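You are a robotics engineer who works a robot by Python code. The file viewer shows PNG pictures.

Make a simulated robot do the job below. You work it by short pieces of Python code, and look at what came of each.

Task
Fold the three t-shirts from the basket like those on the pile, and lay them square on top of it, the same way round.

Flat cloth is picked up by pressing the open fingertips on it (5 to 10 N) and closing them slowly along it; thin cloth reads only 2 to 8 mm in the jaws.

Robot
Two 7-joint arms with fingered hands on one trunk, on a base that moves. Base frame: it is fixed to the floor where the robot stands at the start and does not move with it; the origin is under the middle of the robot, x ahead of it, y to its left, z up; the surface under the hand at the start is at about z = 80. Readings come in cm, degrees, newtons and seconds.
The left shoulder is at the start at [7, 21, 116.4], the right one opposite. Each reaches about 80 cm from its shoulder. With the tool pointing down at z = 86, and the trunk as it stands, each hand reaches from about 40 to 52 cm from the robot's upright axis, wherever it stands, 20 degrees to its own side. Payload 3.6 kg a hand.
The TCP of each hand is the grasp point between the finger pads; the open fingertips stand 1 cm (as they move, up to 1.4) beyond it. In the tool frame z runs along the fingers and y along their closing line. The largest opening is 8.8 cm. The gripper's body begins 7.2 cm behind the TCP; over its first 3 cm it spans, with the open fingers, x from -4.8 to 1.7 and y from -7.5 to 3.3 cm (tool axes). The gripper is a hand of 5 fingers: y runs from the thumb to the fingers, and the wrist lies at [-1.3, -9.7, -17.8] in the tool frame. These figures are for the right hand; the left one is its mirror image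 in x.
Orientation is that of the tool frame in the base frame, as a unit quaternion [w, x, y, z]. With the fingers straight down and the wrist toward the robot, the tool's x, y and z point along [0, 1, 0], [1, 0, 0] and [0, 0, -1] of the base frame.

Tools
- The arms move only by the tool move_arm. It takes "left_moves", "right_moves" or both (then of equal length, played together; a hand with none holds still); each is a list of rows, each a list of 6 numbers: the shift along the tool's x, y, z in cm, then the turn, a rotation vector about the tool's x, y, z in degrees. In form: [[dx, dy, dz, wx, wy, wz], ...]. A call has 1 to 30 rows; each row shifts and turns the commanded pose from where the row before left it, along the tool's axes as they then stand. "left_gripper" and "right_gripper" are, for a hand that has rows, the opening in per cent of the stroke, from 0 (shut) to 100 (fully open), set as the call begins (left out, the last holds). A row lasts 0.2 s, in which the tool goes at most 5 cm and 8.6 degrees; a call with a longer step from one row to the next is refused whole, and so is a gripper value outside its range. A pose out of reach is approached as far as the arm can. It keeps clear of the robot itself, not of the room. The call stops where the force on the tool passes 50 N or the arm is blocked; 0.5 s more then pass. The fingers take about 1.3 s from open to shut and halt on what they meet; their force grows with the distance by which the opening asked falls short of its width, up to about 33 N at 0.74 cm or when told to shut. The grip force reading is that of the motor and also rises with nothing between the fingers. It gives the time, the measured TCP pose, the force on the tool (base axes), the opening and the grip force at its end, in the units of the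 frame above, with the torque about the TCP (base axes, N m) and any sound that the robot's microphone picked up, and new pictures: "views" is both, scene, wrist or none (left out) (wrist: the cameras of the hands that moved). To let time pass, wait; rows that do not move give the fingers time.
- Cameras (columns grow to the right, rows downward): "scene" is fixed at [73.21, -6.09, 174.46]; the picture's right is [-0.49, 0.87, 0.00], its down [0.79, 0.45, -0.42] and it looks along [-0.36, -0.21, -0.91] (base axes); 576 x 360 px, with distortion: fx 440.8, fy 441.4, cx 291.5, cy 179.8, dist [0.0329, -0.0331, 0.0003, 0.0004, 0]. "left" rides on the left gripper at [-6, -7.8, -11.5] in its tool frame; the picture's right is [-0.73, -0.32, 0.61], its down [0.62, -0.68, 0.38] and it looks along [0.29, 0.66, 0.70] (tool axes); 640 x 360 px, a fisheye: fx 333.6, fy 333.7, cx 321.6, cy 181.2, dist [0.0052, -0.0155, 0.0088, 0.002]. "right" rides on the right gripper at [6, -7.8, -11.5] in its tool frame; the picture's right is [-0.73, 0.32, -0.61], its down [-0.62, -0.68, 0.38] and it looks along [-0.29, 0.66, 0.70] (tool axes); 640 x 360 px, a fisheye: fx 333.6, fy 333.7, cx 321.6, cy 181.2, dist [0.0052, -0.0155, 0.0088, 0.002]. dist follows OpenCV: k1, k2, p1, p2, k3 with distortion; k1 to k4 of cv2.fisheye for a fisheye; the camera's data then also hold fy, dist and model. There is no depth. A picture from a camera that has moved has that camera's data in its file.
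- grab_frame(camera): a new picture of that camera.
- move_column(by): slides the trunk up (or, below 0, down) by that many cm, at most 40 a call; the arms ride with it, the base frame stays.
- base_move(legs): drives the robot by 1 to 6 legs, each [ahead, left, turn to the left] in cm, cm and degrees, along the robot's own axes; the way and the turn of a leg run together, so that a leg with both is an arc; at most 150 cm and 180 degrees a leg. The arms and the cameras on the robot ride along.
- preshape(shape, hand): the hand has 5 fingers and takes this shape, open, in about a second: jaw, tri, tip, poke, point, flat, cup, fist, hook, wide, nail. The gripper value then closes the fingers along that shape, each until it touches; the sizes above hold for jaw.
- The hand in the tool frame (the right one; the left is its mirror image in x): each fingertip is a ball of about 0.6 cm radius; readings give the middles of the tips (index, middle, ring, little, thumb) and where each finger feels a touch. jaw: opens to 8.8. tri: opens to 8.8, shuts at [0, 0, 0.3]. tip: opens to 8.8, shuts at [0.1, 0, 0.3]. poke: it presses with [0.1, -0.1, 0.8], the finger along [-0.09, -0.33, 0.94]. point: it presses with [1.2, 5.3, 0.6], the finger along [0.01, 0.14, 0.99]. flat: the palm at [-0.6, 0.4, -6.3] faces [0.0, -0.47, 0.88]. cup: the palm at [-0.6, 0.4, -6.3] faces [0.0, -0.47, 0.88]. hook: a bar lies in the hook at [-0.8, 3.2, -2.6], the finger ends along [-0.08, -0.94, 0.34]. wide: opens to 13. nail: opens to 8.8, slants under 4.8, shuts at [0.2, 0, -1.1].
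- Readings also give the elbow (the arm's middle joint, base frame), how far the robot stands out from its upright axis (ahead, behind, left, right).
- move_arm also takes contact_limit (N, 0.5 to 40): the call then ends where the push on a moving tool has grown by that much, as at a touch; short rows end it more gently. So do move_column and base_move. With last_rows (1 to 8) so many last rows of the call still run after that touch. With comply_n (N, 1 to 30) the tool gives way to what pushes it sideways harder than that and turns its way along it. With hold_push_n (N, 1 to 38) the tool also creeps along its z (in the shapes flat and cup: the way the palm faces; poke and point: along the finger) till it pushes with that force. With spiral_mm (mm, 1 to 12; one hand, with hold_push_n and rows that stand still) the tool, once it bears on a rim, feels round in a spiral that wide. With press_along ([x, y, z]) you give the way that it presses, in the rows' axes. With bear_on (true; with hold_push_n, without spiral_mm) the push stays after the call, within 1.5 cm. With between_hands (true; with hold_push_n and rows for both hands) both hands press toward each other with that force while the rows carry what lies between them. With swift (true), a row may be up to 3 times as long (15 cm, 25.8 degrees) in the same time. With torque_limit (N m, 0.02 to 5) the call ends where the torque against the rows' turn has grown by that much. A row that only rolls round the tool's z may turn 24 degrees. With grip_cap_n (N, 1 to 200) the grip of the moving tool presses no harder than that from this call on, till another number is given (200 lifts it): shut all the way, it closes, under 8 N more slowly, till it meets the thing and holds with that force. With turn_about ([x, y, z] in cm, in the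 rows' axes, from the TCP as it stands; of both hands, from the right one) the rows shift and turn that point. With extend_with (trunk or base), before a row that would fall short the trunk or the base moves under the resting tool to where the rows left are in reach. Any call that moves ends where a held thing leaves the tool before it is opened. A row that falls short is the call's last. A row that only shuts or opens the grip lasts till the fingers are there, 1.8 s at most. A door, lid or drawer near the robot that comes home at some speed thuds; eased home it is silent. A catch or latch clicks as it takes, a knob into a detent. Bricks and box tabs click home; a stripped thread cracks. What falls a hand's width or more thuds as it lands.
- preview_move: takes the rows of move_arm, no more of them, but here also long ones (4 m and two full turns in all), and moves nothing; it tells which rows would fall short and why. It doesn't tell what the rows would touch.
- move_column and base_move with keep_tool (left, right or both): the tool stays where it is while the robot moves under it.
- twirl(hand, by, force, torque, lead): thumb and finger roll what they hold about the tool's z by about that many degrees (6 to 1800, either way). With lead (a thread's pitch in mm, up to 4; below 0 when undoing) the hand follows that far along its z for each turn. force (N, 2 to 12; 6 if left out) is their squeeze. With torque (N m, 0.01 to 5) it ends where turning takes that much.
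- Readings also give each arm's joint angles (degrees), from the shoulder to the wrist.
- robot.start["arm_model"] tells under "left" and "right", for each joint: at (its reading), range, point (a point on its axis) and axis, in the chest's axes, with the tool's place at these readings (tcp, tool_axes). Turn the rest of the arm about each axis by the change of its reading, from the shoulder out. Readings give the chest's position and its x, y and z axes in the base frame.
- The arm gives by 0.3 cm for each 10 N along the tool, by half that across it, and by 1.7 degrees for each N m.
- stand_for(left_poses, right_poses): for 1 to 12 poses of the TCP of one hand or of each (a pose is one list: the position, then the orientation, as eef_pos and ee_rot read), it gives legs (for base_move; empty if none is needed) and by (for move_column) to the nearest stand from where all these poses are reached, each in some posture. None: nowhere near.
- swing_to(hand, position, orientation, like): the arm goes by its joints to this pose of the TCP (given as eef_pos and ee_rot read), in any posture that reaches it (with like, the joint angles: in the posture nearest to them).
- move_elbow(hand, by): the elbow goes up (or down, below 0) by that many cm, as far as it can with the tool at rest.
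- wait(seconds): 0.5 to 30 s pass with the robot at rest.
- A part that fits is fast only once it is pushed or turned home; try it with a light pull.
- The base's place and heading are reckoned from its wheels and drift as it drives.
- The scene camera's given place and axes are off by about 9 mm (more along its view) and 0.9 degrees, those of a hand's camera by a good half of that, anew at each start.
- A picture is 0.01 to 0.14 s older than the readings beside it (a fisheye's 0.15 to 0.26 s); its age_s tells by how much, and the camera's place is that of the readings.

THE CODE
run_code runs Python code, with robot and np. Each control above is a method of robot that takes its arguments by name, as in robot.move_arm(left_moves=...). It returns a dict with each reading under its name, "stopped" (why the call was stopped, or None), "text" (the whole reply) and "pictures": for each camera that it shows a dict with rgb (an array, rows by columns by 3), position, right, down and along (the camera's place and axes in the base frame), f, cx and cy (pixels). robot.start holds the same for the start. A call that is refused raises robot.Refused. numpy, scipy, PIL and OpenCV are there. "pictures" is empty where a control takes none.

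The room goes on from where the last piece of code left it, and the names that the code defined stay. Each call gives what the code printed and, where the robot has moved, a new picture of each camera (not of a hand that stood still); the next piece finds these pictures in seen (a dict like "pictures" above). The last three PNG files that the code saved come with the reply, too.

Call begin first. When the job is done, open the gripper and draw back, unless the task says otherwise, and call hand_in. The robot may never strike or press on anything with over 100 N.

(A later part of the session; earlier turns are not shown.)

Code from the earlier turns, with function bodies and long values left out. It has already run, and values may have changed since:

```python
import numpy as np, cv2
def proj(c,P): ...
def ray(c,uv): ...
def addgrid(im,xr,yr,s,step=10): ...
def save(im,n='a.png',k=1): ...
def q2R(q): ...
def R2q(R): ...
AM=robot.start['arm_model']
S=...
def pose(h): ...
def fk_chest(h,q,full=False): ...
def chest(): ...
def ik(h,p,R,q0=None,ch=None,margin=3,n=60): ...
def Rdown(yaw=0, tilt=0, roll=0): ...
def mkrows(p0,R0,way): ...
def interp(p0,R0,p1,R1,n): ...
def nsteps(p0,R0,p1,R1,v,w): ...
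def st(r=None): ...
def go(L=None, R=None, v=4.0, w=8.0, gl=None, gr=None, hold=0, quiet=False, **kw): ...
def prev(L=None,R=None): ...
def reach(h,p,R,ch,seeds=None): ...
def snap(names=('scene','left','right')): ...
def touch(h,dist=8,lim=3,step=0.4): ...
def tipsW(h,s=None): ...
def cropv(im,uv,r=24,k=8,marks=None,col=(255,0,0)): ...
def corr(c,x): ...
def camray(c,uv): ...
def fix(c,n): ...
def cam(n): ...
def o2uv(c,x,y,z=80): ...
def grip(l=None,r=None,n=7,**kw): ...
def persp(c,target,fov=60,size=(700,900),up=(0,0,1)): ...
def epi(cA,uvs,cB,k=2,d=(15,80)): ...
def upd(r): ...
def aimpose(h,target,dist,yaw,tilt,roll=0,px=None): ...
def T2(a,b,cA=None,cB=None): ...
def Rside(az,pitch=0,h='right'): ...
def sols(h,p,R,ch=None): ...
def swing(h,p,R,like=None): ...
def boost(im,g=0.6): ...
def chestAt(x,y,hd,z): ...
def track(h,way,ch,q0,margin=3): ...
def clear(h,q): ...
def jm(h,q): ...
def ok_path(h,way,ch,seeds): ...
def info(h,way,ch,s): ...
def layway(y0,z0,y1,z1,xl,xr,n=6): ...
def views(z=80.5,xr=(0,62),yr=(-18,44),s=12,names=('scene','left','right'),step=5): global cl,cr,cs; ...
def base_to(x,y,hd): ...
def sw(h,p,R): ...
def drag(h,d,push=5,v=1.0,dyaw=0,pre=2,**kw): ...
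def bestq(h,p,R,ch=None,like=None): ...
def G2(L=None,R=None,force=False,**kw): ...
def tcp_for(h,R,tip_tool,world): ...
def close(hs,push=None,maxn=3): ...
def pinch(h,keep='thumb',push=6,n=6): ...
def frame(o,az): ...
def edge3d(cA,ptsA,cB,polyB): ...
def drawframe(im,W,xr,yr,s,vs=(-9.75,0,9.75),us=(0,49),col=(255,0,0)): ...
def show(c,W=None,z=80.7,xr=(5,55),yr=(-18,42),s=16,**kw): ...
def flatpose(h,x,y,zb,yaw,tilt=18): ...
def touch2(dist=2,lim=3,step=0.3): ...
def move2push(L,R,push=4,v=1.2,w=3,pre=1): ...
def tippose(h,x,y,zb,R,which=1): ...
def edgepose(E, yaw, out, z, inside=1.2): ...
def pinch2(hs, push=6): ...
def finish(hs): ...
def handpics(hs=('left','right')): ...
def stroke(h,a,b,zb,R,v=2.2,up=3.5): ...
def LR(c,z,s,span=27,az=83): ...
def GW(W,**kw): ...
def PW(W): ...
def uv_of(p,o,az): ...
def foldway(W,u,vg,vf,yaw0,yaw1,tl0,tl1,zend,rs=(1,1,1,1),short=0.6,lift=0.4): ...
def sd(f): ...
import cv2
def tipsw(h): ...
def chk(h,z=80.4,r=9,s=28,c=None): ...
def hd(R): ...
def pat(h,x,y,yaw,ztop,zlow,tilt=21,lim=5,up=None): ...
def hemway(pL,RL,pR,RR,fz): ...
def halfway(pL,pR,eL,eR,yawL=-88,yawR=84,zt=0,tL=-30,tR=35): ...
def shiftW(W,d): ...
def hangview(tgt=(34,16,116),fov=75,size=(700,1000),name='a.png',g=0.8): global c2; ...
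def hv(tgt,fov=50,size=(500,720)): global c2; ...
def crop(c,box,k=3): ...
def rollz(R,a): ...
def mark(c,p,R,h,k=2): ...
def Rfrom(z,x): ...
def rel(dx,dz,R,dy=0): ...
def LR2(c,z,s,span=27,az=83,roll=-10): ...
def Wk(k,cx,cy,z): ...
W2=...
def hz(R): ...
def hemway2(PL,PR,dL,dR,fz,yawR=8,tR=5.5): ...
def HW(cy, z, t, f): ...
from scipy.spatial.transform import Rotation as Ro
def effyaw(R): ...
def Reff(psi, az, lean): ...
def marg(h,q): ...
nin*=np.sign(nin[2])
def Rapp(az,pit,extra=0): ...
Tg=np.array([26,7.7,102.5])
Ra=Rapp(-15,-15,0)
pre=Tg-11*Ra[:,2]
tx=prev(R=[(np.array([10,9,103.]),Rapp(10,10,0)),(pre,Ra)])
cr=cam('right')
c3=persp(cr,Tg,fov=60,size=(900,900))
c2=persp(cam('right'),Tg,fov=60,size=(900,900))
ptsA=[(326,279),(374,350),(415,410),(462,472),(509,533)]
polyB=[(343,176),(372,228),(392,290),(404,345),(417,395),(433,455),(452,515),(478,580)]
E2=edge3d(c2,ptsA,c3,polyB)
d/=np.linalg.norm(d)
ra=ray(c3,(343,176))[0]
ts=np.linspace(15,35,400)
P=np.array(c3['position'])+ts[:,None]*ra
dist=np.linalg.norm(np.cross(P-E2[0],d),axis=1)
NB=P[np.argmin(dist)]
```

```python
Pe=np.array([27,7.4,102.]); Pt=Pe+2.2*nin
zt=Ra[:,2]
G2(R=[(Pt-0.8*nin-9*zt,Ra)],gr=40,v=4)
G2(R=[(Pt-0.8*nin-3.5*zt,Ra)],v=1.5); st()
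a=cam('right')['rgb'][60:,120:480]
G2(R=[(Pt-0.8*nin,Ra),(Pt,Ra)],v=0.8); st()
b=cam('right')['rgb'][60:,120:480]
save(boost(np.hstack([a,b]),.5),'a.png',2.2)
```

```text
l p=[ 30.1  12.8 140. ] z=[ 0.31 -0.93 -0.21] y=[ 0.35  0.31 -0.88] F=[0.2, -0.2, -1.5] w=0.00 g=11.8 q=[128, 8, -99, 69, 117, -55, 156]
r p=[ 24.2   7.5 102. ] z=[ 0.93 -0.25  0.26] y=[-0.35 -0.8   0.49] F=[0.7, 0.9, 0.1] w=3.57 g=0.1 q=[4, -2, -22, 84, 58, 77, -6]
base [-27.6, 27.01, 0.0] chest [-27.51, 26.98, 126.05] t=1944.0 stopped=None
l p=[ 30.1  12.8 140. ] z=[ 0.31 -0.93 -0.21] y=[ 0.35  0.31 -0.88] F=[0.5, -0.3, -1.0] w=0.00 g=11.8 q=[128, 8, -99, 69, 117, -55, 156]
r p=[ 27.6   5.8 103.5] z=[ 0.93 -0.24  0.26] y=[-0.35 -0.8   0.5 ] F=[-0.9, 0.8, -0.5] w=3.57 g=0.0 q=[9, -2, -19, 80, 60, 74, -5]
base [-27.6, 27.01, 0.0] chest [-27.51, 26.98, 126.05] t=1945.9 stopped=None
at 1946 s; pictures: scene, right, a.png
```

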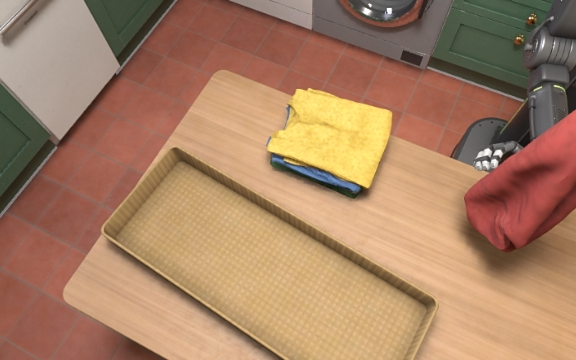

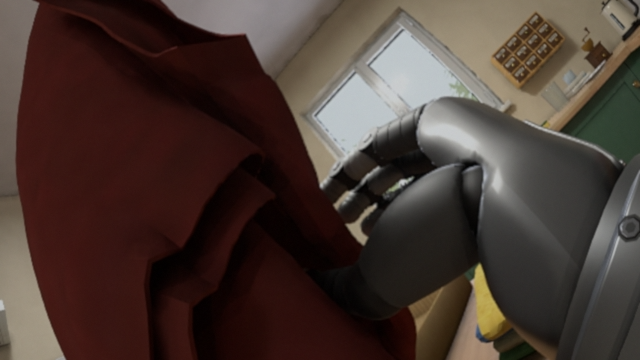

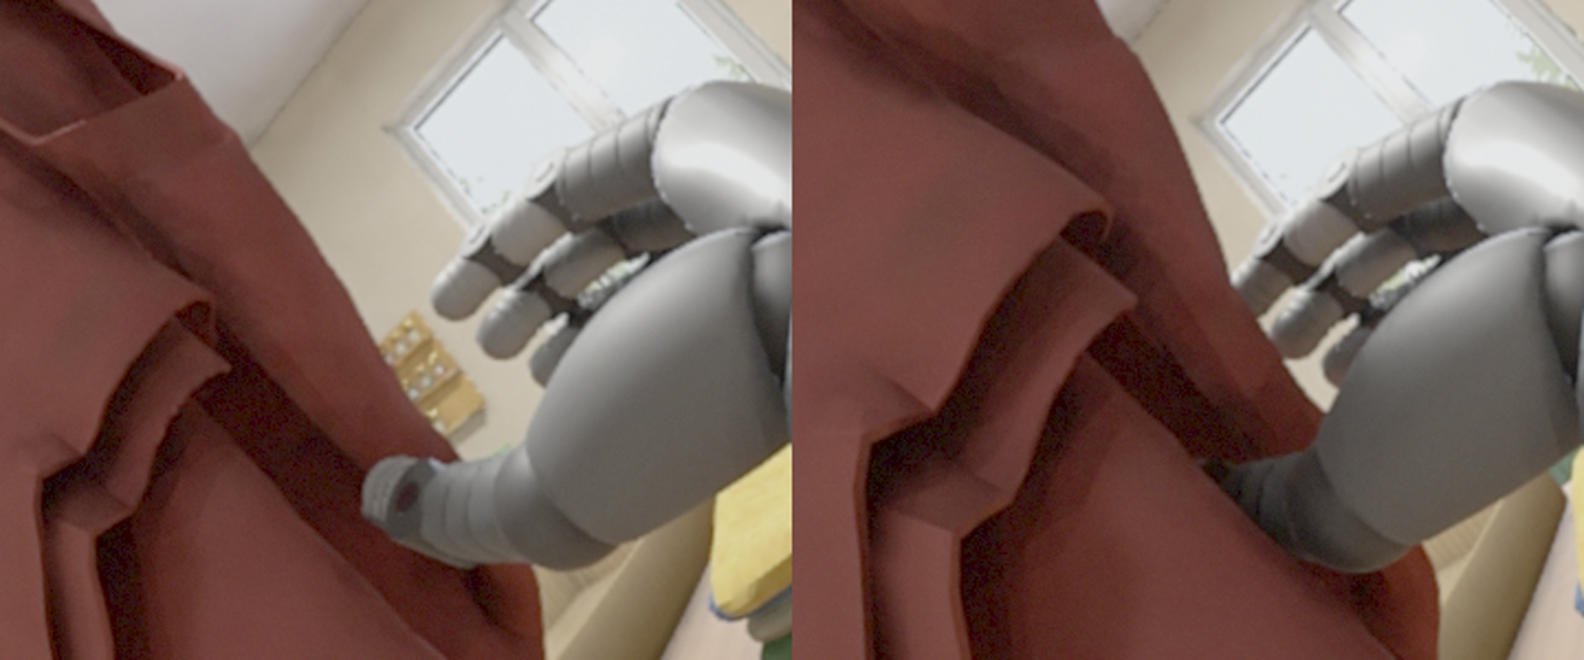

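```python
upd(robot.move_arm(right_moves=[[0,0,0.15,0,0,0]]*3+[[0.]*6],right_gripper=15,grip_cap_n=12))
a=cam('right')['rgb'][60:,120:480]
upd(robot.move_arm(right_moves=[[0.]*6]*4,right_gripper=0,grip_cap_n=14)); st()
b=cam('right')['rgb'][60:,120:480]
save(boost(np.hstack([a,b]),.5),'a.png',2.2)
```

```text
l p=[ 30.1  12.8 140. ] z=[ 0.31 -0.93 -0.21] y=[ 0.35  0.31 -0.88] F=[-0.6, 0.0, -1.1] w=0.00 g=12.0 q=[128, 8, -99, 69, 117, -55, 156]
r p=[ 28.1   5.7 103.6] z=[ 0.93 -0.24  0.26] y=[-0.35 -0.8   0.5 ] F=[-0.2, -0.2, 0.6] w=0.64 g=14.5 q=[10, -2, -19, 80, 60, 74, -6]
base [-27.6, 27.01, 0.0] chest [-27.52, 26.98, 126.05] t=1949.5 stopped=None
at 1950 s; pictures: scene, right, a.png
```

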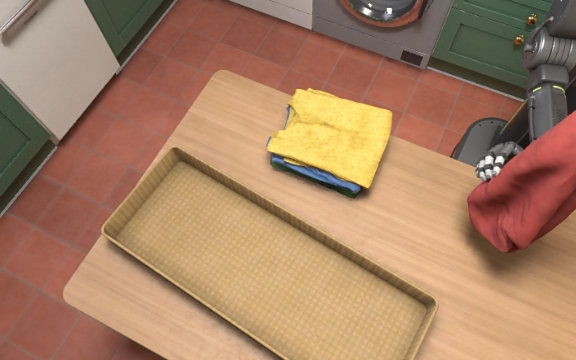

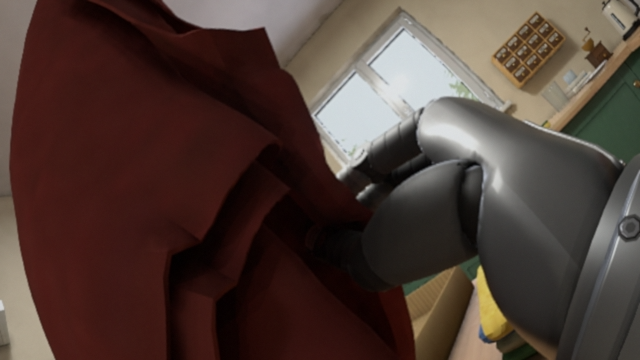

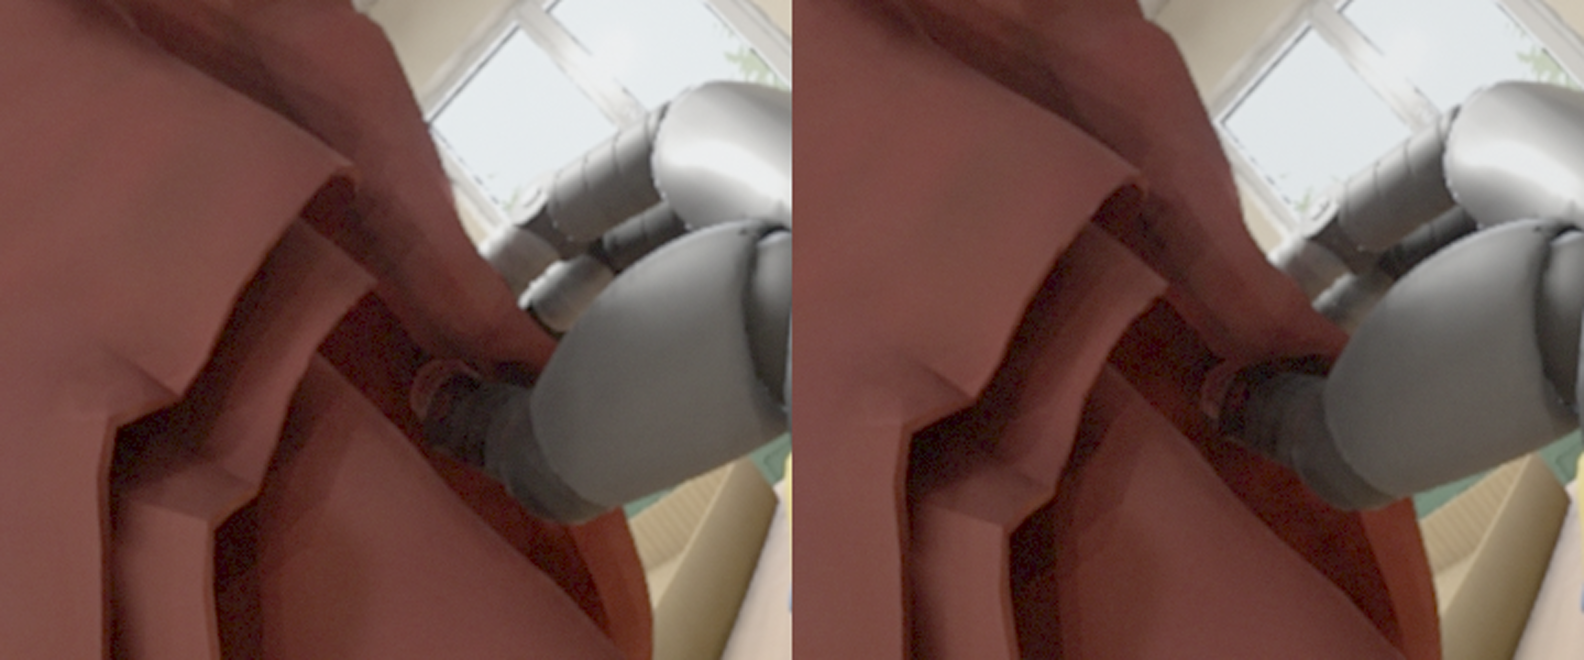

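```python
G2(L=[((31,20,133),Reff(70,-62,68)),((31,27,124),Reff(45,-45,55))],R=[((28,2,108),Rapp(0,5,0)),((28,-1,116),Rdown(15,75,0))],v=3,w=6); st()
r=upd(robot.move_column(by=11)); st()
save(np.vstack([boost(cam('left')['rgb'],.7),boost(cam('right')['rgb'],.7)]),'a.png',1.5)
```

```text
l p=[ 31.1  27.1 124. ] z=[ 0.58 -0.58 -0.57] y=[0.71 0.71 0.  ] F=[-0.6, 0.3, -0.2] w=0.00 g=12.2 q=[130, 20, -122, 112, 51, -63, 173]
r p=[ 28.1  -1.  115.9] z=[ 0.93  0.25 -0.26] y=[0.25 0.07 0.97] F=[-0.9, 0.0, 0.1] w=0.07 g=13.6 q=[1, 54, -9, 118, 100, 17, -49]
base [-27.6, 27.01, 0.0] chest [-27.57, 26.7, 126.15] t=1954.2 stopped=None
l p=[ 31.2  27.1 134.8] z=[ 0.58 -0.58 -0.57] y=[0.71 0.71 0.  ] F=[0.8, 0.3, 0.2] w=0.00 g=11.6 q=[130, 20, -122, 112, 51, -63, 173]
r p=[ 28.1  -1.  126.9] z=[ 0.93  0.25 -0.26] y=[0.25 0.07 0.97] F=[-0.1, -0.1, -0.1] w=0.07 g=13.9 q=[1, 54, -9, 118, 100, 17, -49]
base [-27.6, 27.01, 0.0] chest [-27.38, 26.81, 137.08] t=1956.2 stopped=None
at 1957 s; pictures: scene, right, left, a.png
```

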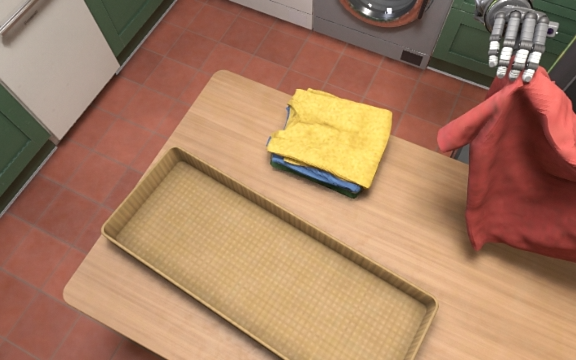

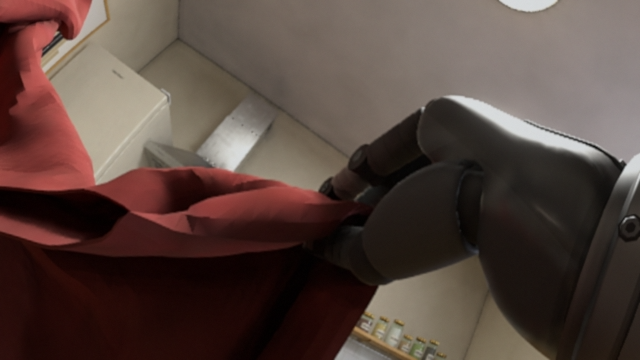

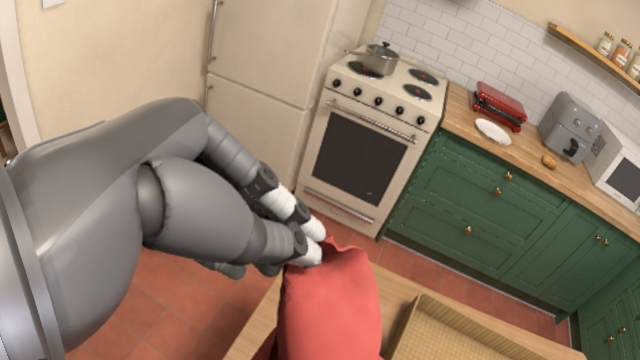

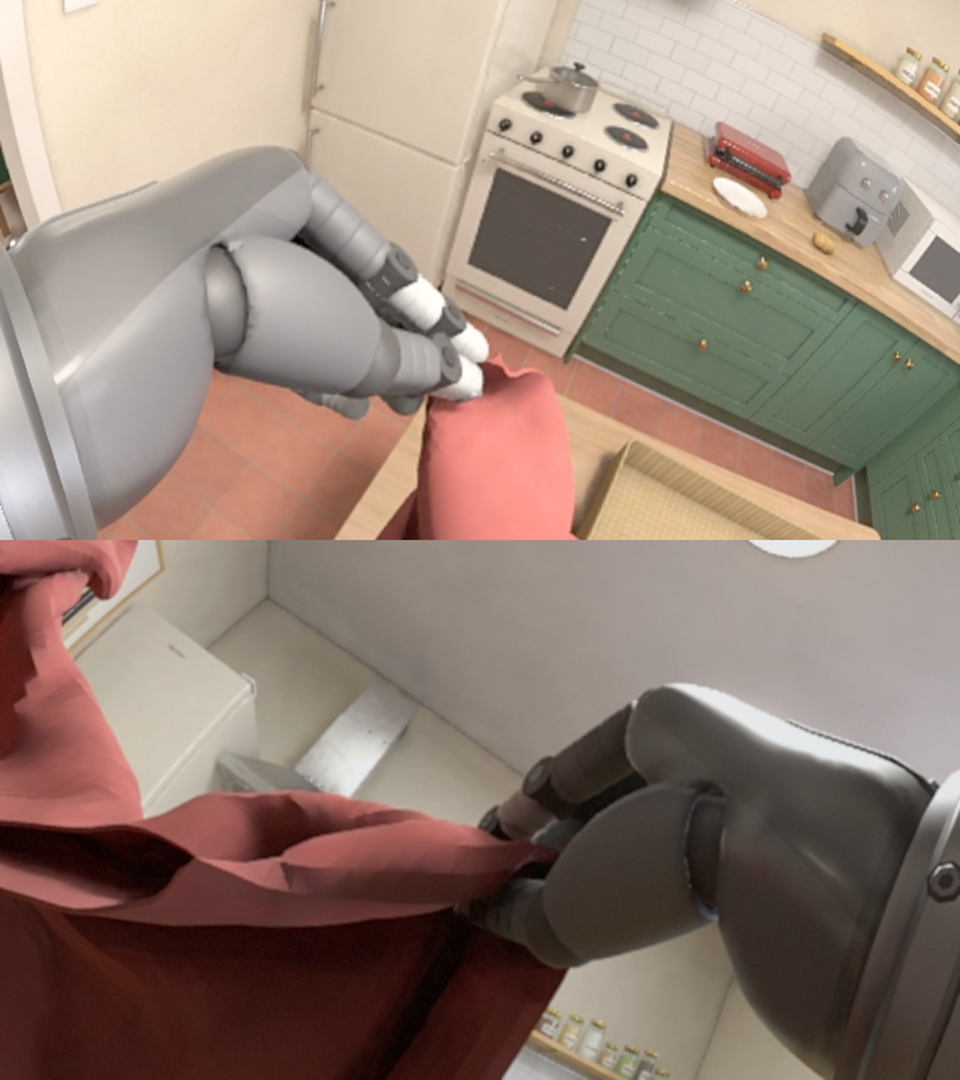

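```python
r=upd(robot.base_move(legs=[[2,-8,0]],keep_tool='both'))
Lp=[((29,27,122),Reff(30,-40,55)),((26,24,110),Reff(10,-35,55))]
Rp=[((29,3,132),Rdown(30,58)),((30,7,136),Rdown(45,42))]
print(prev(L=[(np.array(a,float),b) for a,b in Lp],R=[(np.array(a,float),b) for a,b in Rp]).split('\n')[0])
G2(L=Lp,R=Rp,v=3,w=6); st()
save(np.vstack([boost(cam('left')['rgb'],.7),boost(cam('right')['rgb'],.7)]),'a.png',1.5)
```

```text
every row is in reach
l p=[ 25.9  23.9 110. ] z=[ 0.67 -0.47 -0.57] y=[0.74 0.34 0.58] F=[-0.5, 0.3, -0.8] w=0.00 g=12.1 q=[59, 40, -103, 118, -35, -76, 140]
r p=[ 30.    6.9 136. ] z=[ 0.47  0.47 -0.75] y=[0.53 0.52 0.67] F=[-0.2, 0.5, -1.1] w=0.12 g=13.9 q=[134, 57, -133, 116, 165, 4, -56]
base [-26.29, 18.61, 0.1] chest [-25.5, 18.71, 137.07] t=1962.3 stopped=None
at 1963 s; pictures: scene, right, left, a.png
```

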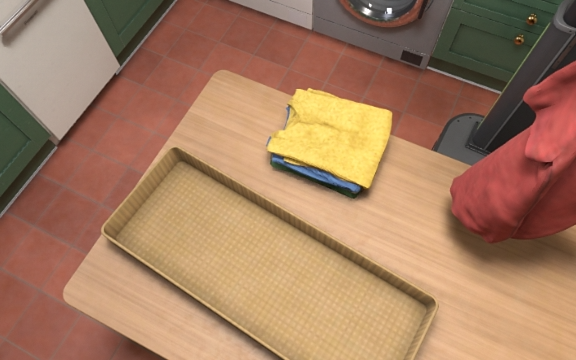

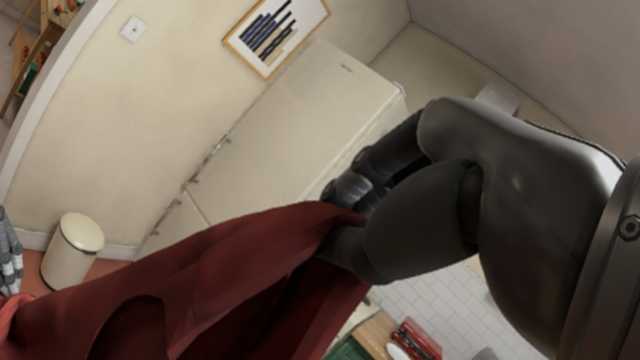

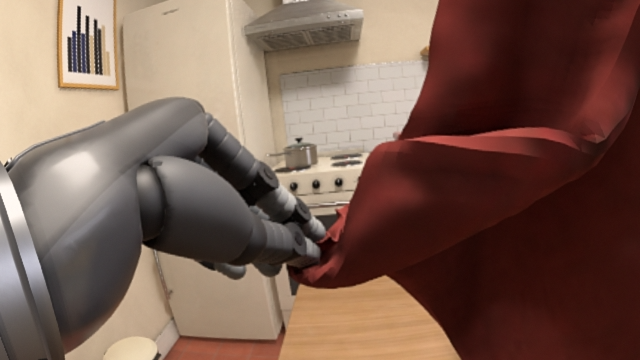

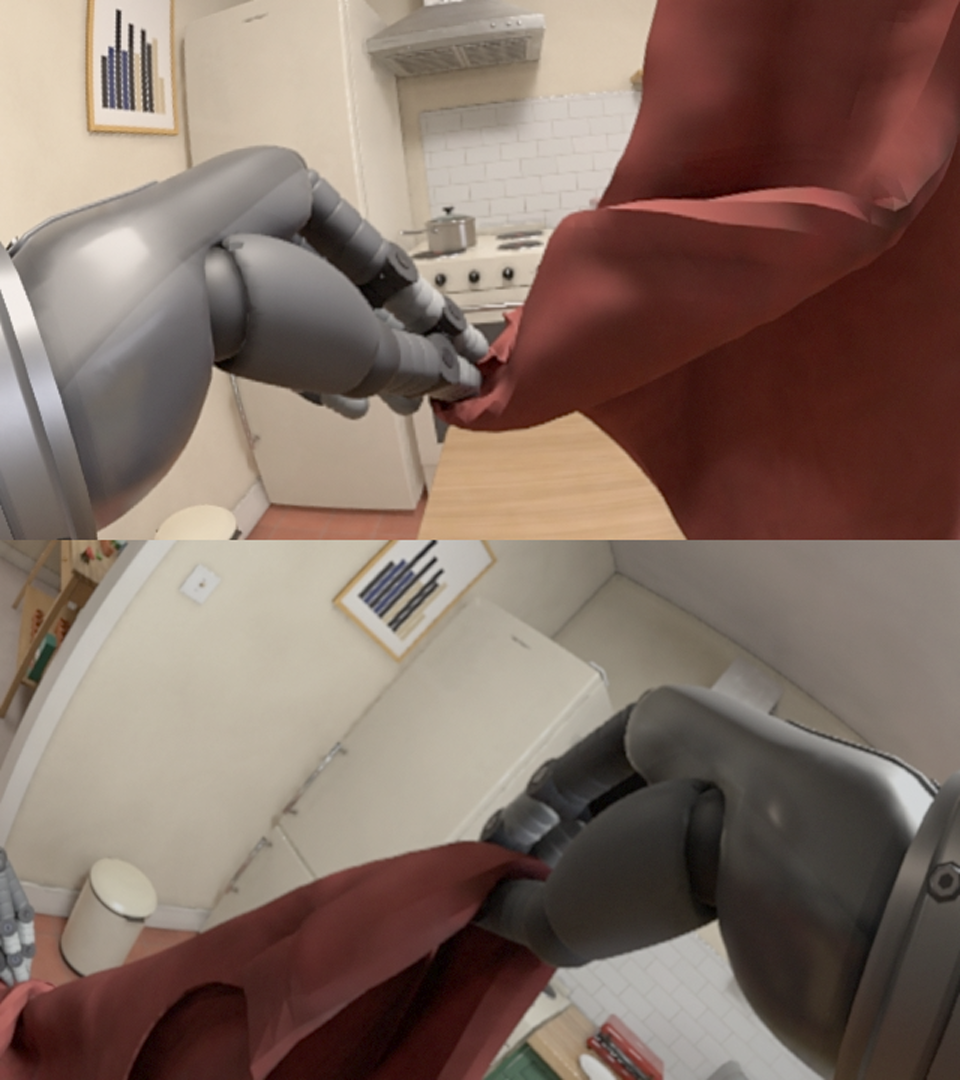

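```python
G2(L=((27,20,104),Reff(10,-35,55)),v=2.5)
upd(robot.move_arm(left_moves=[[0.]*6]*4+[[0,0,-1.5,0,0,0]]*4,left_gripper=50)); st()
p,R=aimpose('left',(29,8,108),36,-35,55); print(p)
tx=prev(L=[(p,R)]); print(tx.split('\n')[0])
if tx.startswith('every'): G2(L=(p,R))
else: sw('left',p,R)
upd(robot.wait(seconds=1)); st()
c2=persp(cam('left'),(29,8,108),fov=80,size=(800,1000)); save(boost(c2['rgb'],.6),'a.png')
```

```text
l p=[ 23.2  22.8 107.4] z=[ 0.67 -0.47 -0.58] y=[0.74 0.35 0.58] F=[0.1, 0.7, 0.6] w=4.40 g=0.0 q=[37, 39, -85, 118, -45, -70, 130]
r p=[ 29.9   7.  136. ] z=[ 0.47  0.47 -0.74] y=[0.53 0.53 0.67] F=[-0.7, -0.4, -0.9] w=0.12 g=13.4 q=[134, 57, -133, 116, 165, 4, -56]
base [-26.28, 18.61, 0.1] chest [-25.46, 18.87, 137.05] t=1971.2 stopped=None
[ 14.01079756  25.6121359  112.68009368]
every row is in reach
l p=[ 13.8  25.6 112.7] z=[ 0.67 -0.47 -0.57] y=[ 0.47 -0.33  0.82] F=[0.9, 0.3, -0.5] w=4.40 g=0.0 q=[42, 62, -95, 136, -66, -50, 110]
r p=[ 30.   7. 136.] z=[ 0.47  0.47 -0.74] y=[0.53 0.53 0.67] F=[0.3, 0.3, 0.0] w=0.12 g=14.1 q=[134, 57, -133, 116, 165, 4, -56]
base [-26.28, 18.61, 0.1] chest [-25.46, 18.9, 137.05] t=1974.3 stopped=None
at 1974 s; pictures: scene, left, a.png
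```

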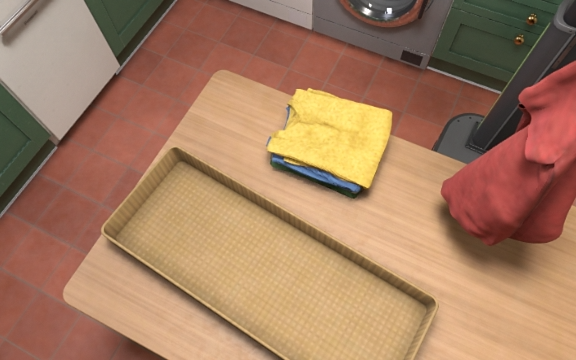

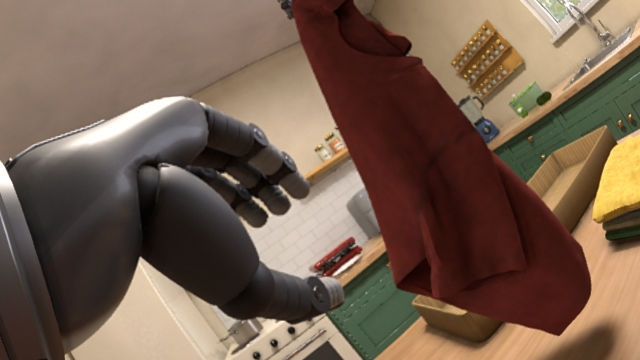

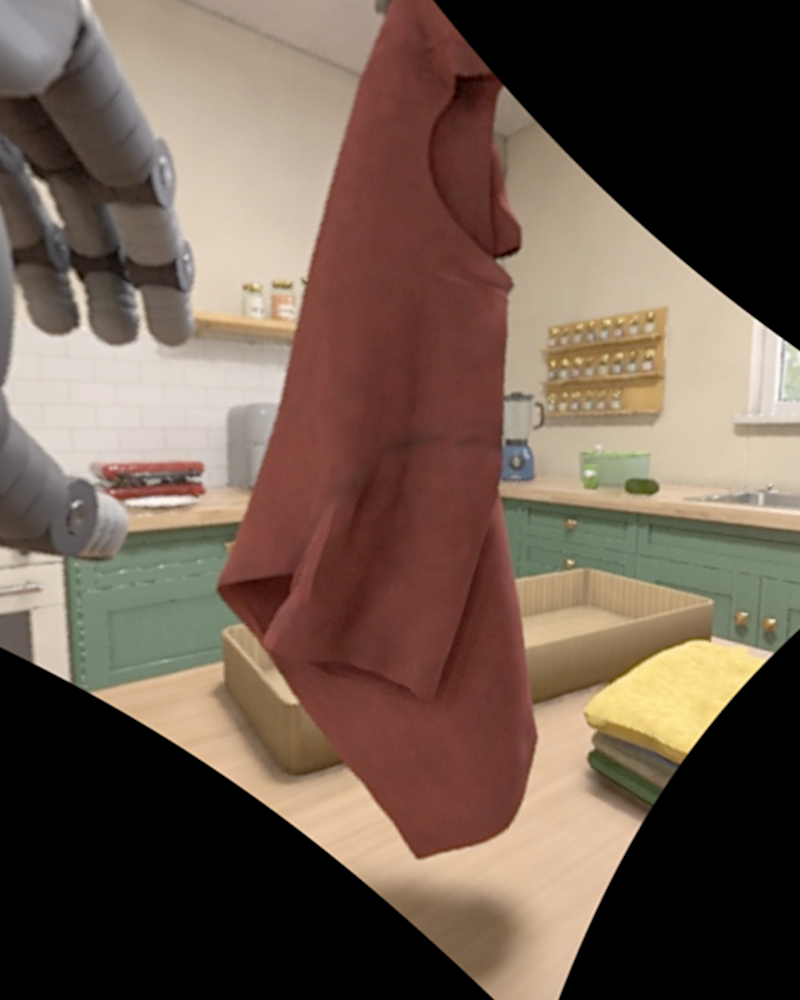

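```python
pth=[(np.array([31,8,136.]),Rdown(22,48)),(np.array([32,9,136.]),Rdown(0,55))]
tx=prev(R=pth); print(tx.split('\n')[0])
G2(R=pth,w=4); upd(robot.wait(seconds=1.5)); st()
c2=persp(cam('left'),(30,10,110),fov=70,size=(800,1000)); save(boost(c2['rgb'],.6),'a.png')
for yaw in (-5,-15):
    p,R=aimpose('left',(30,10,110),34,yaw,65); print(p,prev(L=[(p,R)]).split('\n')[0])
```

```text
right hand would fall short: row 1, 2 (row 1: joint 3, 5 at its end (1 is at the shoulder); short by 0.5 cm and 9.0 degrees; another posture of the arm reaches the last pose; with extend_with the robot looks for a place from which the rows are in reach)
Traceback (most recent call last):
  File "code383", line 3, in <module>
    G2(R=pth,w=4); upd(robot.wait(seconds=1.5)); st()
    ~~^^^^^^^^^^^
  File "code50", line 25, in G2
    if not tx.startswith('every') and not force: raise RuntimeError('\n'.join(l for l in tx.split('\n') if 'fingertips' not in l))
                                                 ^^^^^^^^^^^^^^^^^^^^^^^^^^^^^^^^^^^^^^^^^^^^^^^^^^^^^^^^^^^^^^^^^^^^^^^^^^^^^^^^^
RuntimeError: right hand would fall short: row 1, 2 (row 1: joint 3, 5 at its end (1 is at the shoulder); short by 0.5 cm and 9.0 degrees; another posture of the arm reaches the last pose; with extend_with the robot looks for a place from which the rows are in reach)
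at 1974 s; pictures: scene
```

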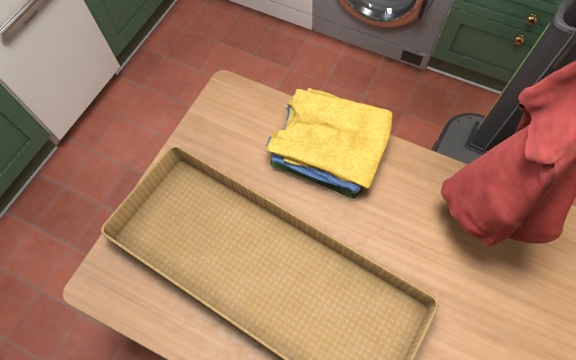

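```python
p,R=pose('right')
print(bestq('right',p,R))
for pp,RR in (((31,8,136),Rdown(10,55)),((32,6,136),Rdown(0,55)),((32,6,136),Rdown(10,45))):
    q=bestq('right',np.array(pp,float),RR); print(pp,None if q is None else q.round())
for k,(L,R_) in enumerate(W2): print(k,L[0].round(1),R_[0].round(1))
print(S['stands out'])
```

```text
[ 67.29072176  58.75779516 -51.11952714 115.50501382  74.65263121
 -33.84913395  12.13946925]
(31, 8, 136) [ 61.  46. -55. 130.   0. -68.  66.]
(32, 6, 136) [ 63.  43. -57. 128.  -5. -78.  68.]
(32, 6, 136) [ 74.  51. -62. 126.  18. -67.  66.]
0 [  9.4  -9.  128. ] [ 35.6 -13.  128. ]
1 [  9.4  -9.  126.3] [ 35.6 -13.  126.3]
2 [  9.7  -6.8 124.5] [ 35.9 -10.8 124.5]
3 [ 10.3  -2.8 122.5] [ 36.5  -6.8 122.5]
4 [ 10.8  -0.  119.7] [ 37.   -4.  119.7]
5 [ 11.2   2.7 117. ] [ 37.4  -1.3 117. ]
6 [ 13.   14.  104.5] [ 39.2  10.  104.5]
7 [14.5 23.5 94. ] [40.7 19.5 94. ]
8 [15.7 30.5 86. ] [41.9 26.5 86. ]
9 [16.2 33.3 82.6] [42.4 29.3 82.6]
[58.8, 26.7, 52.9, 53.3]
at 1974 s; pictures: none, as the robot has not moved
```

```python
print(S['right_elbow'])
r=upd(robot.move_elbow(hand='right',by=-24)); st(); print(S['right_elbow'])
pth=[(np.array([31,7,136.]),Rdown(25,48)),(np.array([32,7,136.]),Rdown(5,54))]
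tx=prev(R=pth); print(tx.split('\n')[0])
G2(R=pth,w=4); upd(robot.wait(seconds=1.5)); st()
c2=persp(cam('left'),(30,9,110),fov=70,size=(800,1000)); save(boost(c2['rgb'],.6),'a.png')
for yaw in (-5,-15):
    p,R=aimpose('left',(30,9,110),34,yaw,65); print(p,prev(L=[(p,R)]).split('\n')[0])
```

```text
[-4.09, -26.65, 148.45]
l p=[ 13.8  25.6 112.7] z=[ 0.67 -0.47 -0.57] y=[ 0.47 -0.33  0.82] F=[-0.2, 0.7, 0.3] w=4.40 g=0.0 q=[42, 62, -95, 136, -66, -50, 110]
r p=[ 30.   7. 136.] z=[ 0.47  0.47 -0.74] y=[0.53 0.53 0.67] F=[0.5, 0.8, -0.2] w=0.12 g=13.8 q=[134, 57, -133, 116, 165, 4, -56]
base [-26.28, 18.61, 0.1] chest [-25.46, 18.9, 137.05] t=1974.8 stopped=None
[-4.09, -26.65, 148.45]
right hand would fall short: row 1, 2 (row 1: joint 3, 5 at its end (1 is at the shoulder); short by 0.2 cm and 6.0 degrees; another posture of the arm reaches the last pose; with extend_with the robot looks for a place from which the rows are in reach)
Traceback (most recent call last):
  File "code385", line 5, in <module>
    G2(R=pth,w=4); upd(robot.wait(seconds=1.5)); st()
    ~~^^^^^^^^^^^
  File "code50", line 25, in G2
    if not tx.startswith('every') and not force: raise RuntimeError('\n'.join(l for l in tx.split('\n') if 'fingertips' not in l))
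                                                 ^^^^^^^^^^^^^^^^^^^^^^^^^^^^^^^^^^^^^^^^^^^^^^^^^^^^^^^^^^^^^^^^^^^^^^^^^^^^^^^^^
RuntimeError: right hand would fall short: row 1, 2 (row 1: joint 3, 5 at its end (1 is at the shoulder); short by 0.2 cm and 6.0 degrees; another posture of the arm reaches the last pose; with extend_with the robot looks for a place from which the rows are in reach)
at 1975 s; pictures: scene
```

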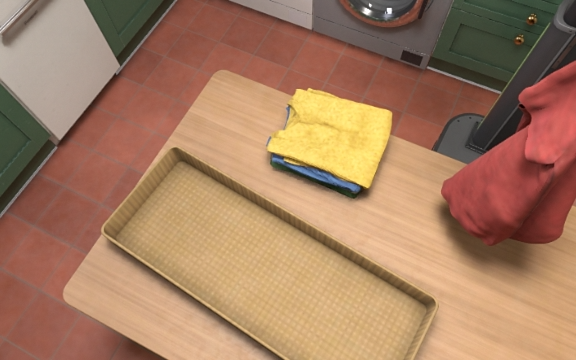

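```python
def FK(h,q):
    A=AM[h]; Rm=np.eye(3); t=np.zeros(3)
    for i in range(7):
        Q=Ro.from_rotvec(np.array(A['axis'][i])*np.radians(q[i]-A['at'][i])).as_matrix(); c=np.array(A['point'][i])
        t=t+Rm@(c-Q@c); Rm=Rm@Q
    p=t+Rm@np.array(A['tcp']); Rt=Rm@np.array(A['tool_axes']).T
    C=np.array(S['chest axes']).T
    return np.array(S['chest position'])+C@p, C@Rt
qa=np.array(S['right_joint angles']); p,R=pose('right'); qb=bestq('right',p,R)
for s in np.linspace(0,1,6):
    pp,RR=FK('right',qa+(qb-qa)*s); print(round(s,1),pp.round(1),RR[:,2].round(2),round(effyaw(RR)))
```

```text
0.0 [ 29.8   7.3 136. ] [ 0.47  0.47 -0.74] 45
0.2 [ 27.1  12.2 136.2] [ 0.37  0.57 -0.73] 56
0.4 [ 25.3  14.3 136.3] [ 0.31  0.61 -0.73] 62
0.6 [ 25.2  14.1 136.2] [ 0.31  0.6  -0.74] 63
0.8 [ 27.   11.8 136.1] [ 0.37  0.55 -0.75] 57
1.0 [ 29.9   7.  136. ] [ 0.47  0.47 -0.74] 45
at 1975 s; pictures: none, as the robot has not moved
```

```python
pl,Rl=pose('left')
G2(L=(pl+np.array([-2,5,0]),Rl))
swing('right',p,R,qb); st()
pth=[(np.array([31,7,136.]),Rdown(25,48)),(np.array([32,7,136.]),Rdown(5,54))]
tx=prev(R=pth); print(tx.split('\n')[0])
G2(R=pth,w=4); upd(robot.wait(seconds=2)); st()
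c2=persp(cam('left'),(30,9,110),fov=70,size=(800,1000)); save(boost(c2['rgb'],.6),'a.png')
for yaw in (-5,-15):
    p,R=aimpose('left',(30,9,110),34,yaw,65); print(p,prev(L=[(p,R)]).split('\n')[0])
```

```text
l p=[ 11.8  30.5 112.5] z=[ 0.67 -0.47 -0.57] y=[ 0.47 -0.33  0.82] F=[-0.1, 0.3, -0.6] w=4.40 g=0.0 q=[42, 73, -99, 138, -78, -49, 122]
r p=[ 29.9   7.  136. ] z=[ 0.47  0.48 -0.74] y=[0.53 0.52 0.67] F=[-0.9, -1.2, 0.2] w=0.12 g=14.2 q=[90, 64, -79, 116, 75, -22, 20]
base [-26.28, 18.61, 0.1] chest [-25.47, 18.79, 136.93] t=1978.7 stopped=None
every row is in reach
l p=[ 11.8  30.6 112.5] z=[ 0.67 -0.47 -0.57] y=[ 0.47 -0.32  0.82] F=[0.8, 0.8, 0.0] w=4.40 g=0.1 q=[42, 73, -99, 138, -78, -49, 122]
r p=[ 32.1   7.1 136. ] z=[ 0.81  0.06 -0.59] y=[0.58 0.05 0.81] F=[0.2, 0.1, -0.8] w=0.12 g=13.9 q=[70, 46, -64, 128, 0, -74, 72]
base [-26.28, 18.61, 0.1] chest [-25.45, 18.83, 136.93] t=1984.1 stopped=None
[  9.73387397  16.66666531 110.84499479] every row is in reach
[ 11.37306443  20.06936729 110.84499479] every row is in reach
at 1984 s; pictures: scene, right, left, a.png
```

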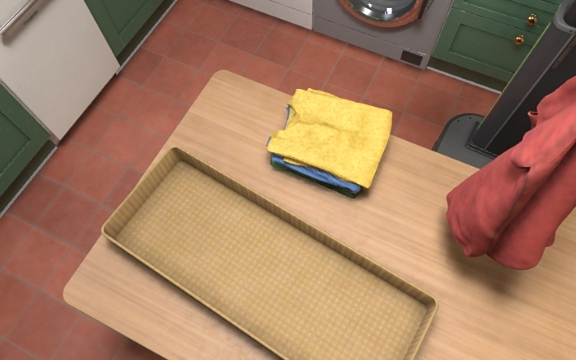

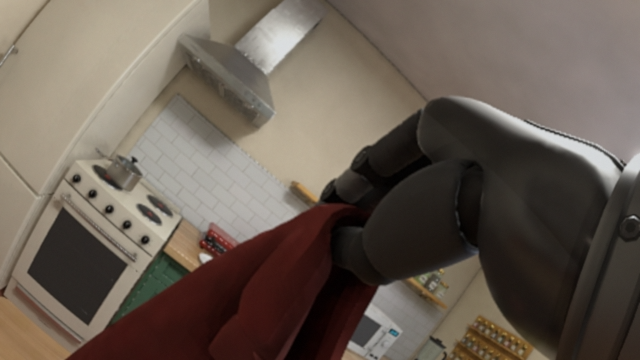

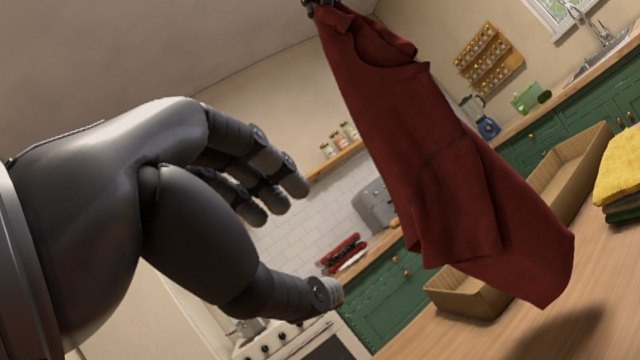

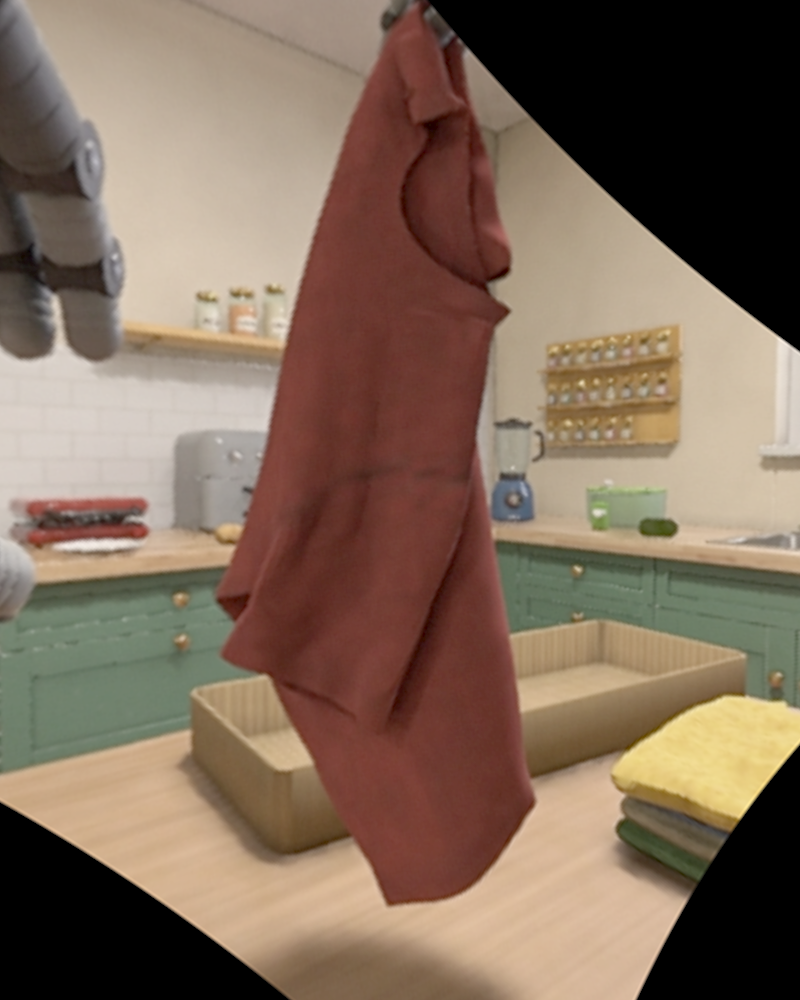

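```python
p,R=aimpose('left',(30,9,110),34,0,65)
G2(L=(p+np.array([0,0,0.]),R)); st()
c3=persp(cam('left'),(30,9,110),fov=70,size=(800,1000)); save(boost(c3['rgb'],.6),'b.png')
```

```text
l p=[  9.3  14.8 110.9] z=[ 0.91  0.   -0.42] y=[0.42 0.   0.91] F=[-0.6, -0.1, 0.1] w=4.40 g=0.1 q=[6, 15, -81, 115, -93, -81, 80]
r p=[ 32.2   7.  136. ] z=[ 0.81  0.07 -0.59] y=[0.58 0.05 0.81] F=[0.1, 0.4, -1.2] w=0.12 g=14.2 q=[70, 46, -64, 128, 0, -74, 72]
base [-26.28, 18.61, 0.1] chest [-25.53, 18.8, 136.95] t=1985.9 stopped=None
at 1986 s; pictures: scene, left, b.png
```

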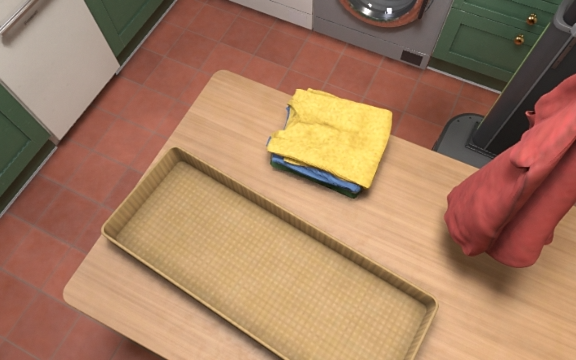

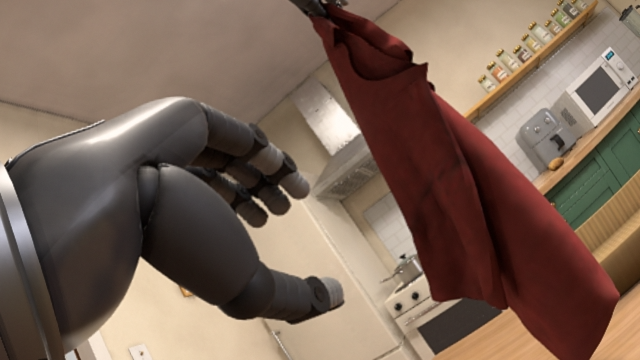

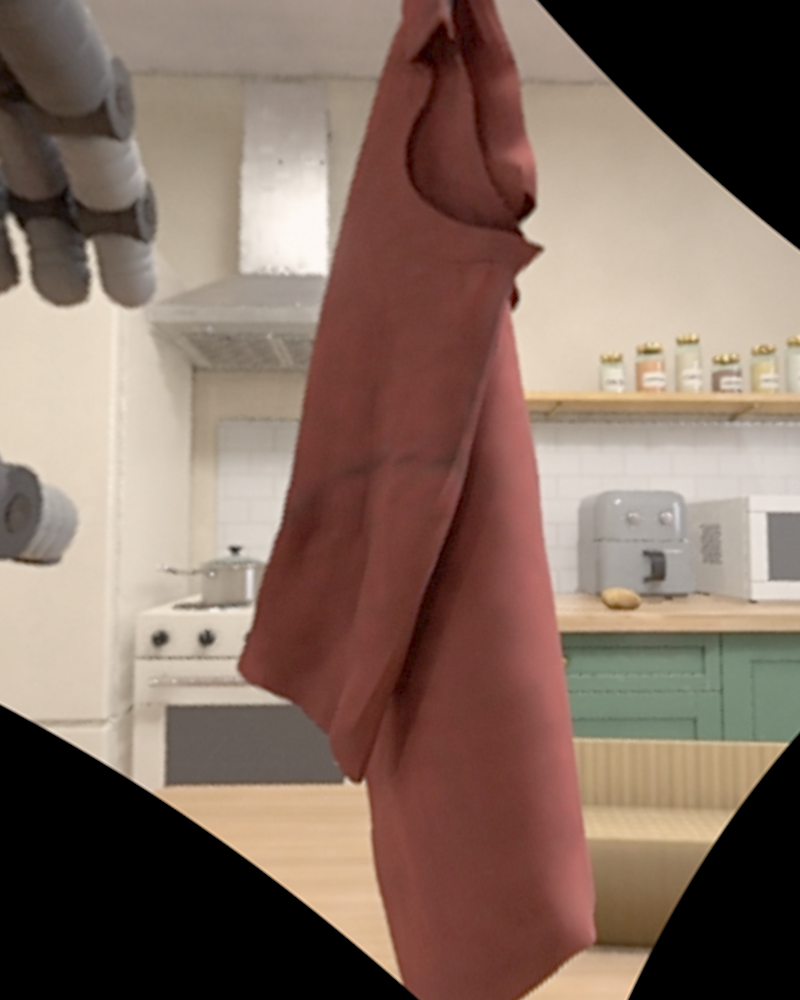

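```python
NA=T2((510,310),(543,248)); SP=T2((471,482),(465,470)); CA=T2((383,733),(358,782))
AH=T2((372,474),(395,458)); AP=T2((222,658),(238,672))
print(np.linalg.norm(NA-SP),np.linalg.norm(SP-CA))
E=edge3d(c2,[(494,328),(487,370),(480,420),(471,482),(450,550),(425,620)],c3,[(515,278),(496,345),(482,405),(465,470),(440,560),(412,640),(385,720)])
for e in E: print(np.round(e,1),round(float(np.linalg.norm(e-NA)),1))
print('body silhouette'); print(edge3d(c2,[(484,490),(496,560),(508,640)],c3,[(512,320),(530,430),(545,540),(562,660),(580,800)]).round(1))
print(np.linalg.norm(pose('right')[0]-E[2]))
```

```text
[ 27.8   2.5 121.2] d=124.4 [array([ 0.4, -1.1]), array([-0.3,  1.5])]
[ 27.2   6.1 111.1] d=114.5 [array([ 0.2, -0.9]), array([-0.2,  1.2])]
[29.  10.9 97.2] d=102.0 [array([0. , 0.5]), array([ 0.1, -0.6])]
[ 32.1   9.4 111.9] d=116.8 [array([ 1.4, -6.7]), array([-1.4,  7.9])]
[ 34.7  17.8 101.1] d=108.4 [array([-0.1,  2.1]), array([ 0.5, -2.2])]
10.779477648497354 14.80801824710811
[ 27.9   3.7 120. ] 1.8
[ 27.7   4.5 117.5] 4.3
[ 27.5   5.2 114.5] 7.2
[ 27.2   6.1 111. ] 10.8
[ 27.7   7.2 107.2] 14.8
[ 28.3   8.5 103.3] 18.9
body silhouette
[[ 30.1   2.4 110.4]
 [ 29.4   2.  106.1]
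 [ 28.9   1.5 101.1]]
21.991079291048806
at 1986 s; pictures: none, as the robot has not moved
```

```python
ed=E[3]-E[1]; ed/=np.linalg.norm(ed)
hz_=np.array([np.cos(np.radians(38)),np.sin(np.radians(38)),0]); nf=np.cross(ed,hz_); nf/=np.linalg.norm(nf); nf*=np.sign(nf[1])
nin=np.cross(nf,ed); nin*=np.sign(nin[0]); print(ed,nf,nin)
Pe=np.array([27.3,5.7,112.6])
def RappL(az,pit,extra=0):
    z=np.array([np.cos(np.radians(az))*np.cos(np.radians(pit)),np.sin(np.radians(az))*np.cos(np.radians(pit)),-np.sin(np.radians(pit))])
    y=np.cross(z,ed); y/=np.linalg.norm(y); y*=-np.sign(y@nf)
    y=Ro.from_rotvec(z*np.radians(extra)).as_matrix()@y
    return np.array([np.cross(y,z),y,z]).T
for dy in (0,-12):
  off=np.array([0,-dy,0.])
  for az in (5,20,35):
    for pit in (-10,10):
        R=RappL(az,pit); sc=R[:,2]@nin
        q=bestq('left',Pe+off+2*nin,R); q2=bestq('left',Pe+off-8*R[:,2],R)
        if q is not None and q2 is not None: print(dy,az,pit,round(sc,2),[int(v) for v in q],round(marg('left',q)),round(marg('left',q2)))
        else: print(dy,az,pit,None)
```

```text
[-0.07984909  0.25000094 -0.96494749] [-0.59655584  0.76355666  0.24718892] [0.79858954 0.59538287 0.08817021]
0 5 -10 0.85 [56, 10, -97, 93, -38, -58, -7] 23 30
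0 5 10 0.82 [67, 11, -98, 99, -9, -58, -6] 23 11
0 20 -10 0.95 [42, 1, -82, 86, -45, -65, -21] 15 7
0 20 10 0.92 [50, 2, -81, 93, -18, -71, -20] 9 4
0 35 -10 1.0 [39, -9, -78, 74, -52, -76, -20] 4 3
0 35 10 None
-12 5 -10 0.85 [49, 32, -88, 108, -44, -48, -9] 33 19
-12 5 10 0.82 [60, 33, -90, 114, -11, -50, -13] 29 12
-12 20 -10 0.95 [34, 21, -72, 105, -46, -58, -25] 23 14
-12 20 10 0.92 [44, 23, -74, 112, -16, -66, -25] 14 3
-12 35 -10 1.0 [35, 12, -73, 98, -50, -74, -24] 7 4
-12 35 10 0.97 [35, 11, -65, 105, -29, -77, -29] 3 4
at 1986 s; pictures: none, as the robot has not moved
```

```python
Ra=RappL(20,-3); zt=Ra[:,2]; Pt=Pe+2.0*nin
pth=[(np.array([11,10,112.]),Reff(-45,5,75)),(Pt-13*zt,Ra)]
tx=prev(L=pth); print(tx.split('\n')[0])
G2(L=pth,gl=38,w=7); st()
G2(L=(Pt-7*zt,Ra),v=2); st()
cl=cam('left'); im=np.ascontiguousarray(boost(cl['rgb'],.55))
im=cv2.resize(im,None,fx=2,fy=2,interpolation=cv2.INTER_CUBIC)
for P in list(E)+[NA]:
    u=proj(cl,np.array(P)[None])[0]*2; cv2.circle(im,(int(u[0]),int(u[1])),4,(0,255,0),-1)
for t in tipsw('left')+7*zt:
    u=proj(cl,np.array(t)[None])[0]*2; cv2.circle(im,(int(u[0]),int(u[1])),8,(255,255,0),2)
save(im,'a.png')
```

```text
every row is in reach
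l p=[ 16.6   2.5 112.1] z=[0.94 0.34 0.05] y=[ 0.34 -0.9  -0.27] F=[0.0, -0.4, -0.4] w=3.33 g=0.0 q=[24, -6, -81, 97, -55, -74, -33]
r p=[ 31.9   6.9 136.1] z=[ 0.81  0.06 -0.59] y=[0.58 0.05 0.81] F=[0.0, 0.7, -0.1] w=0.12 g=13.9 q=[70, 46, -64, 128, 0, -74, 72]
base [-26.28, 18.61, 0.1] chest [-25.54, 18.7, 136.92] t=1990.7 stopped=None
l p=[ 22.4   4.5 112.4] z=[0.94 0.34 0.05] y=[ 0.34 -0.9  -0.26] F=[0.1, -0.4, 0.5] w=3.33 g=0.1 q=[34, -2, -81, 95, -45, -73, -28]
r p=[ 32.2   6.9 136. ] z=[ 0.81  0.06 -0.59] y=[0.58 0.05 0.81] F=[0.0, -1.0, -1.5] w=0.12 g=14.5 q=[70, 46, -64, 128, 0, -74, 72]
base [-26.28, 18.61, 0.1] chest [-25.43, 18.71, 137.01] t=1992.0 stopped=None
at 1992 s; pictures: scene, left, a.png
```

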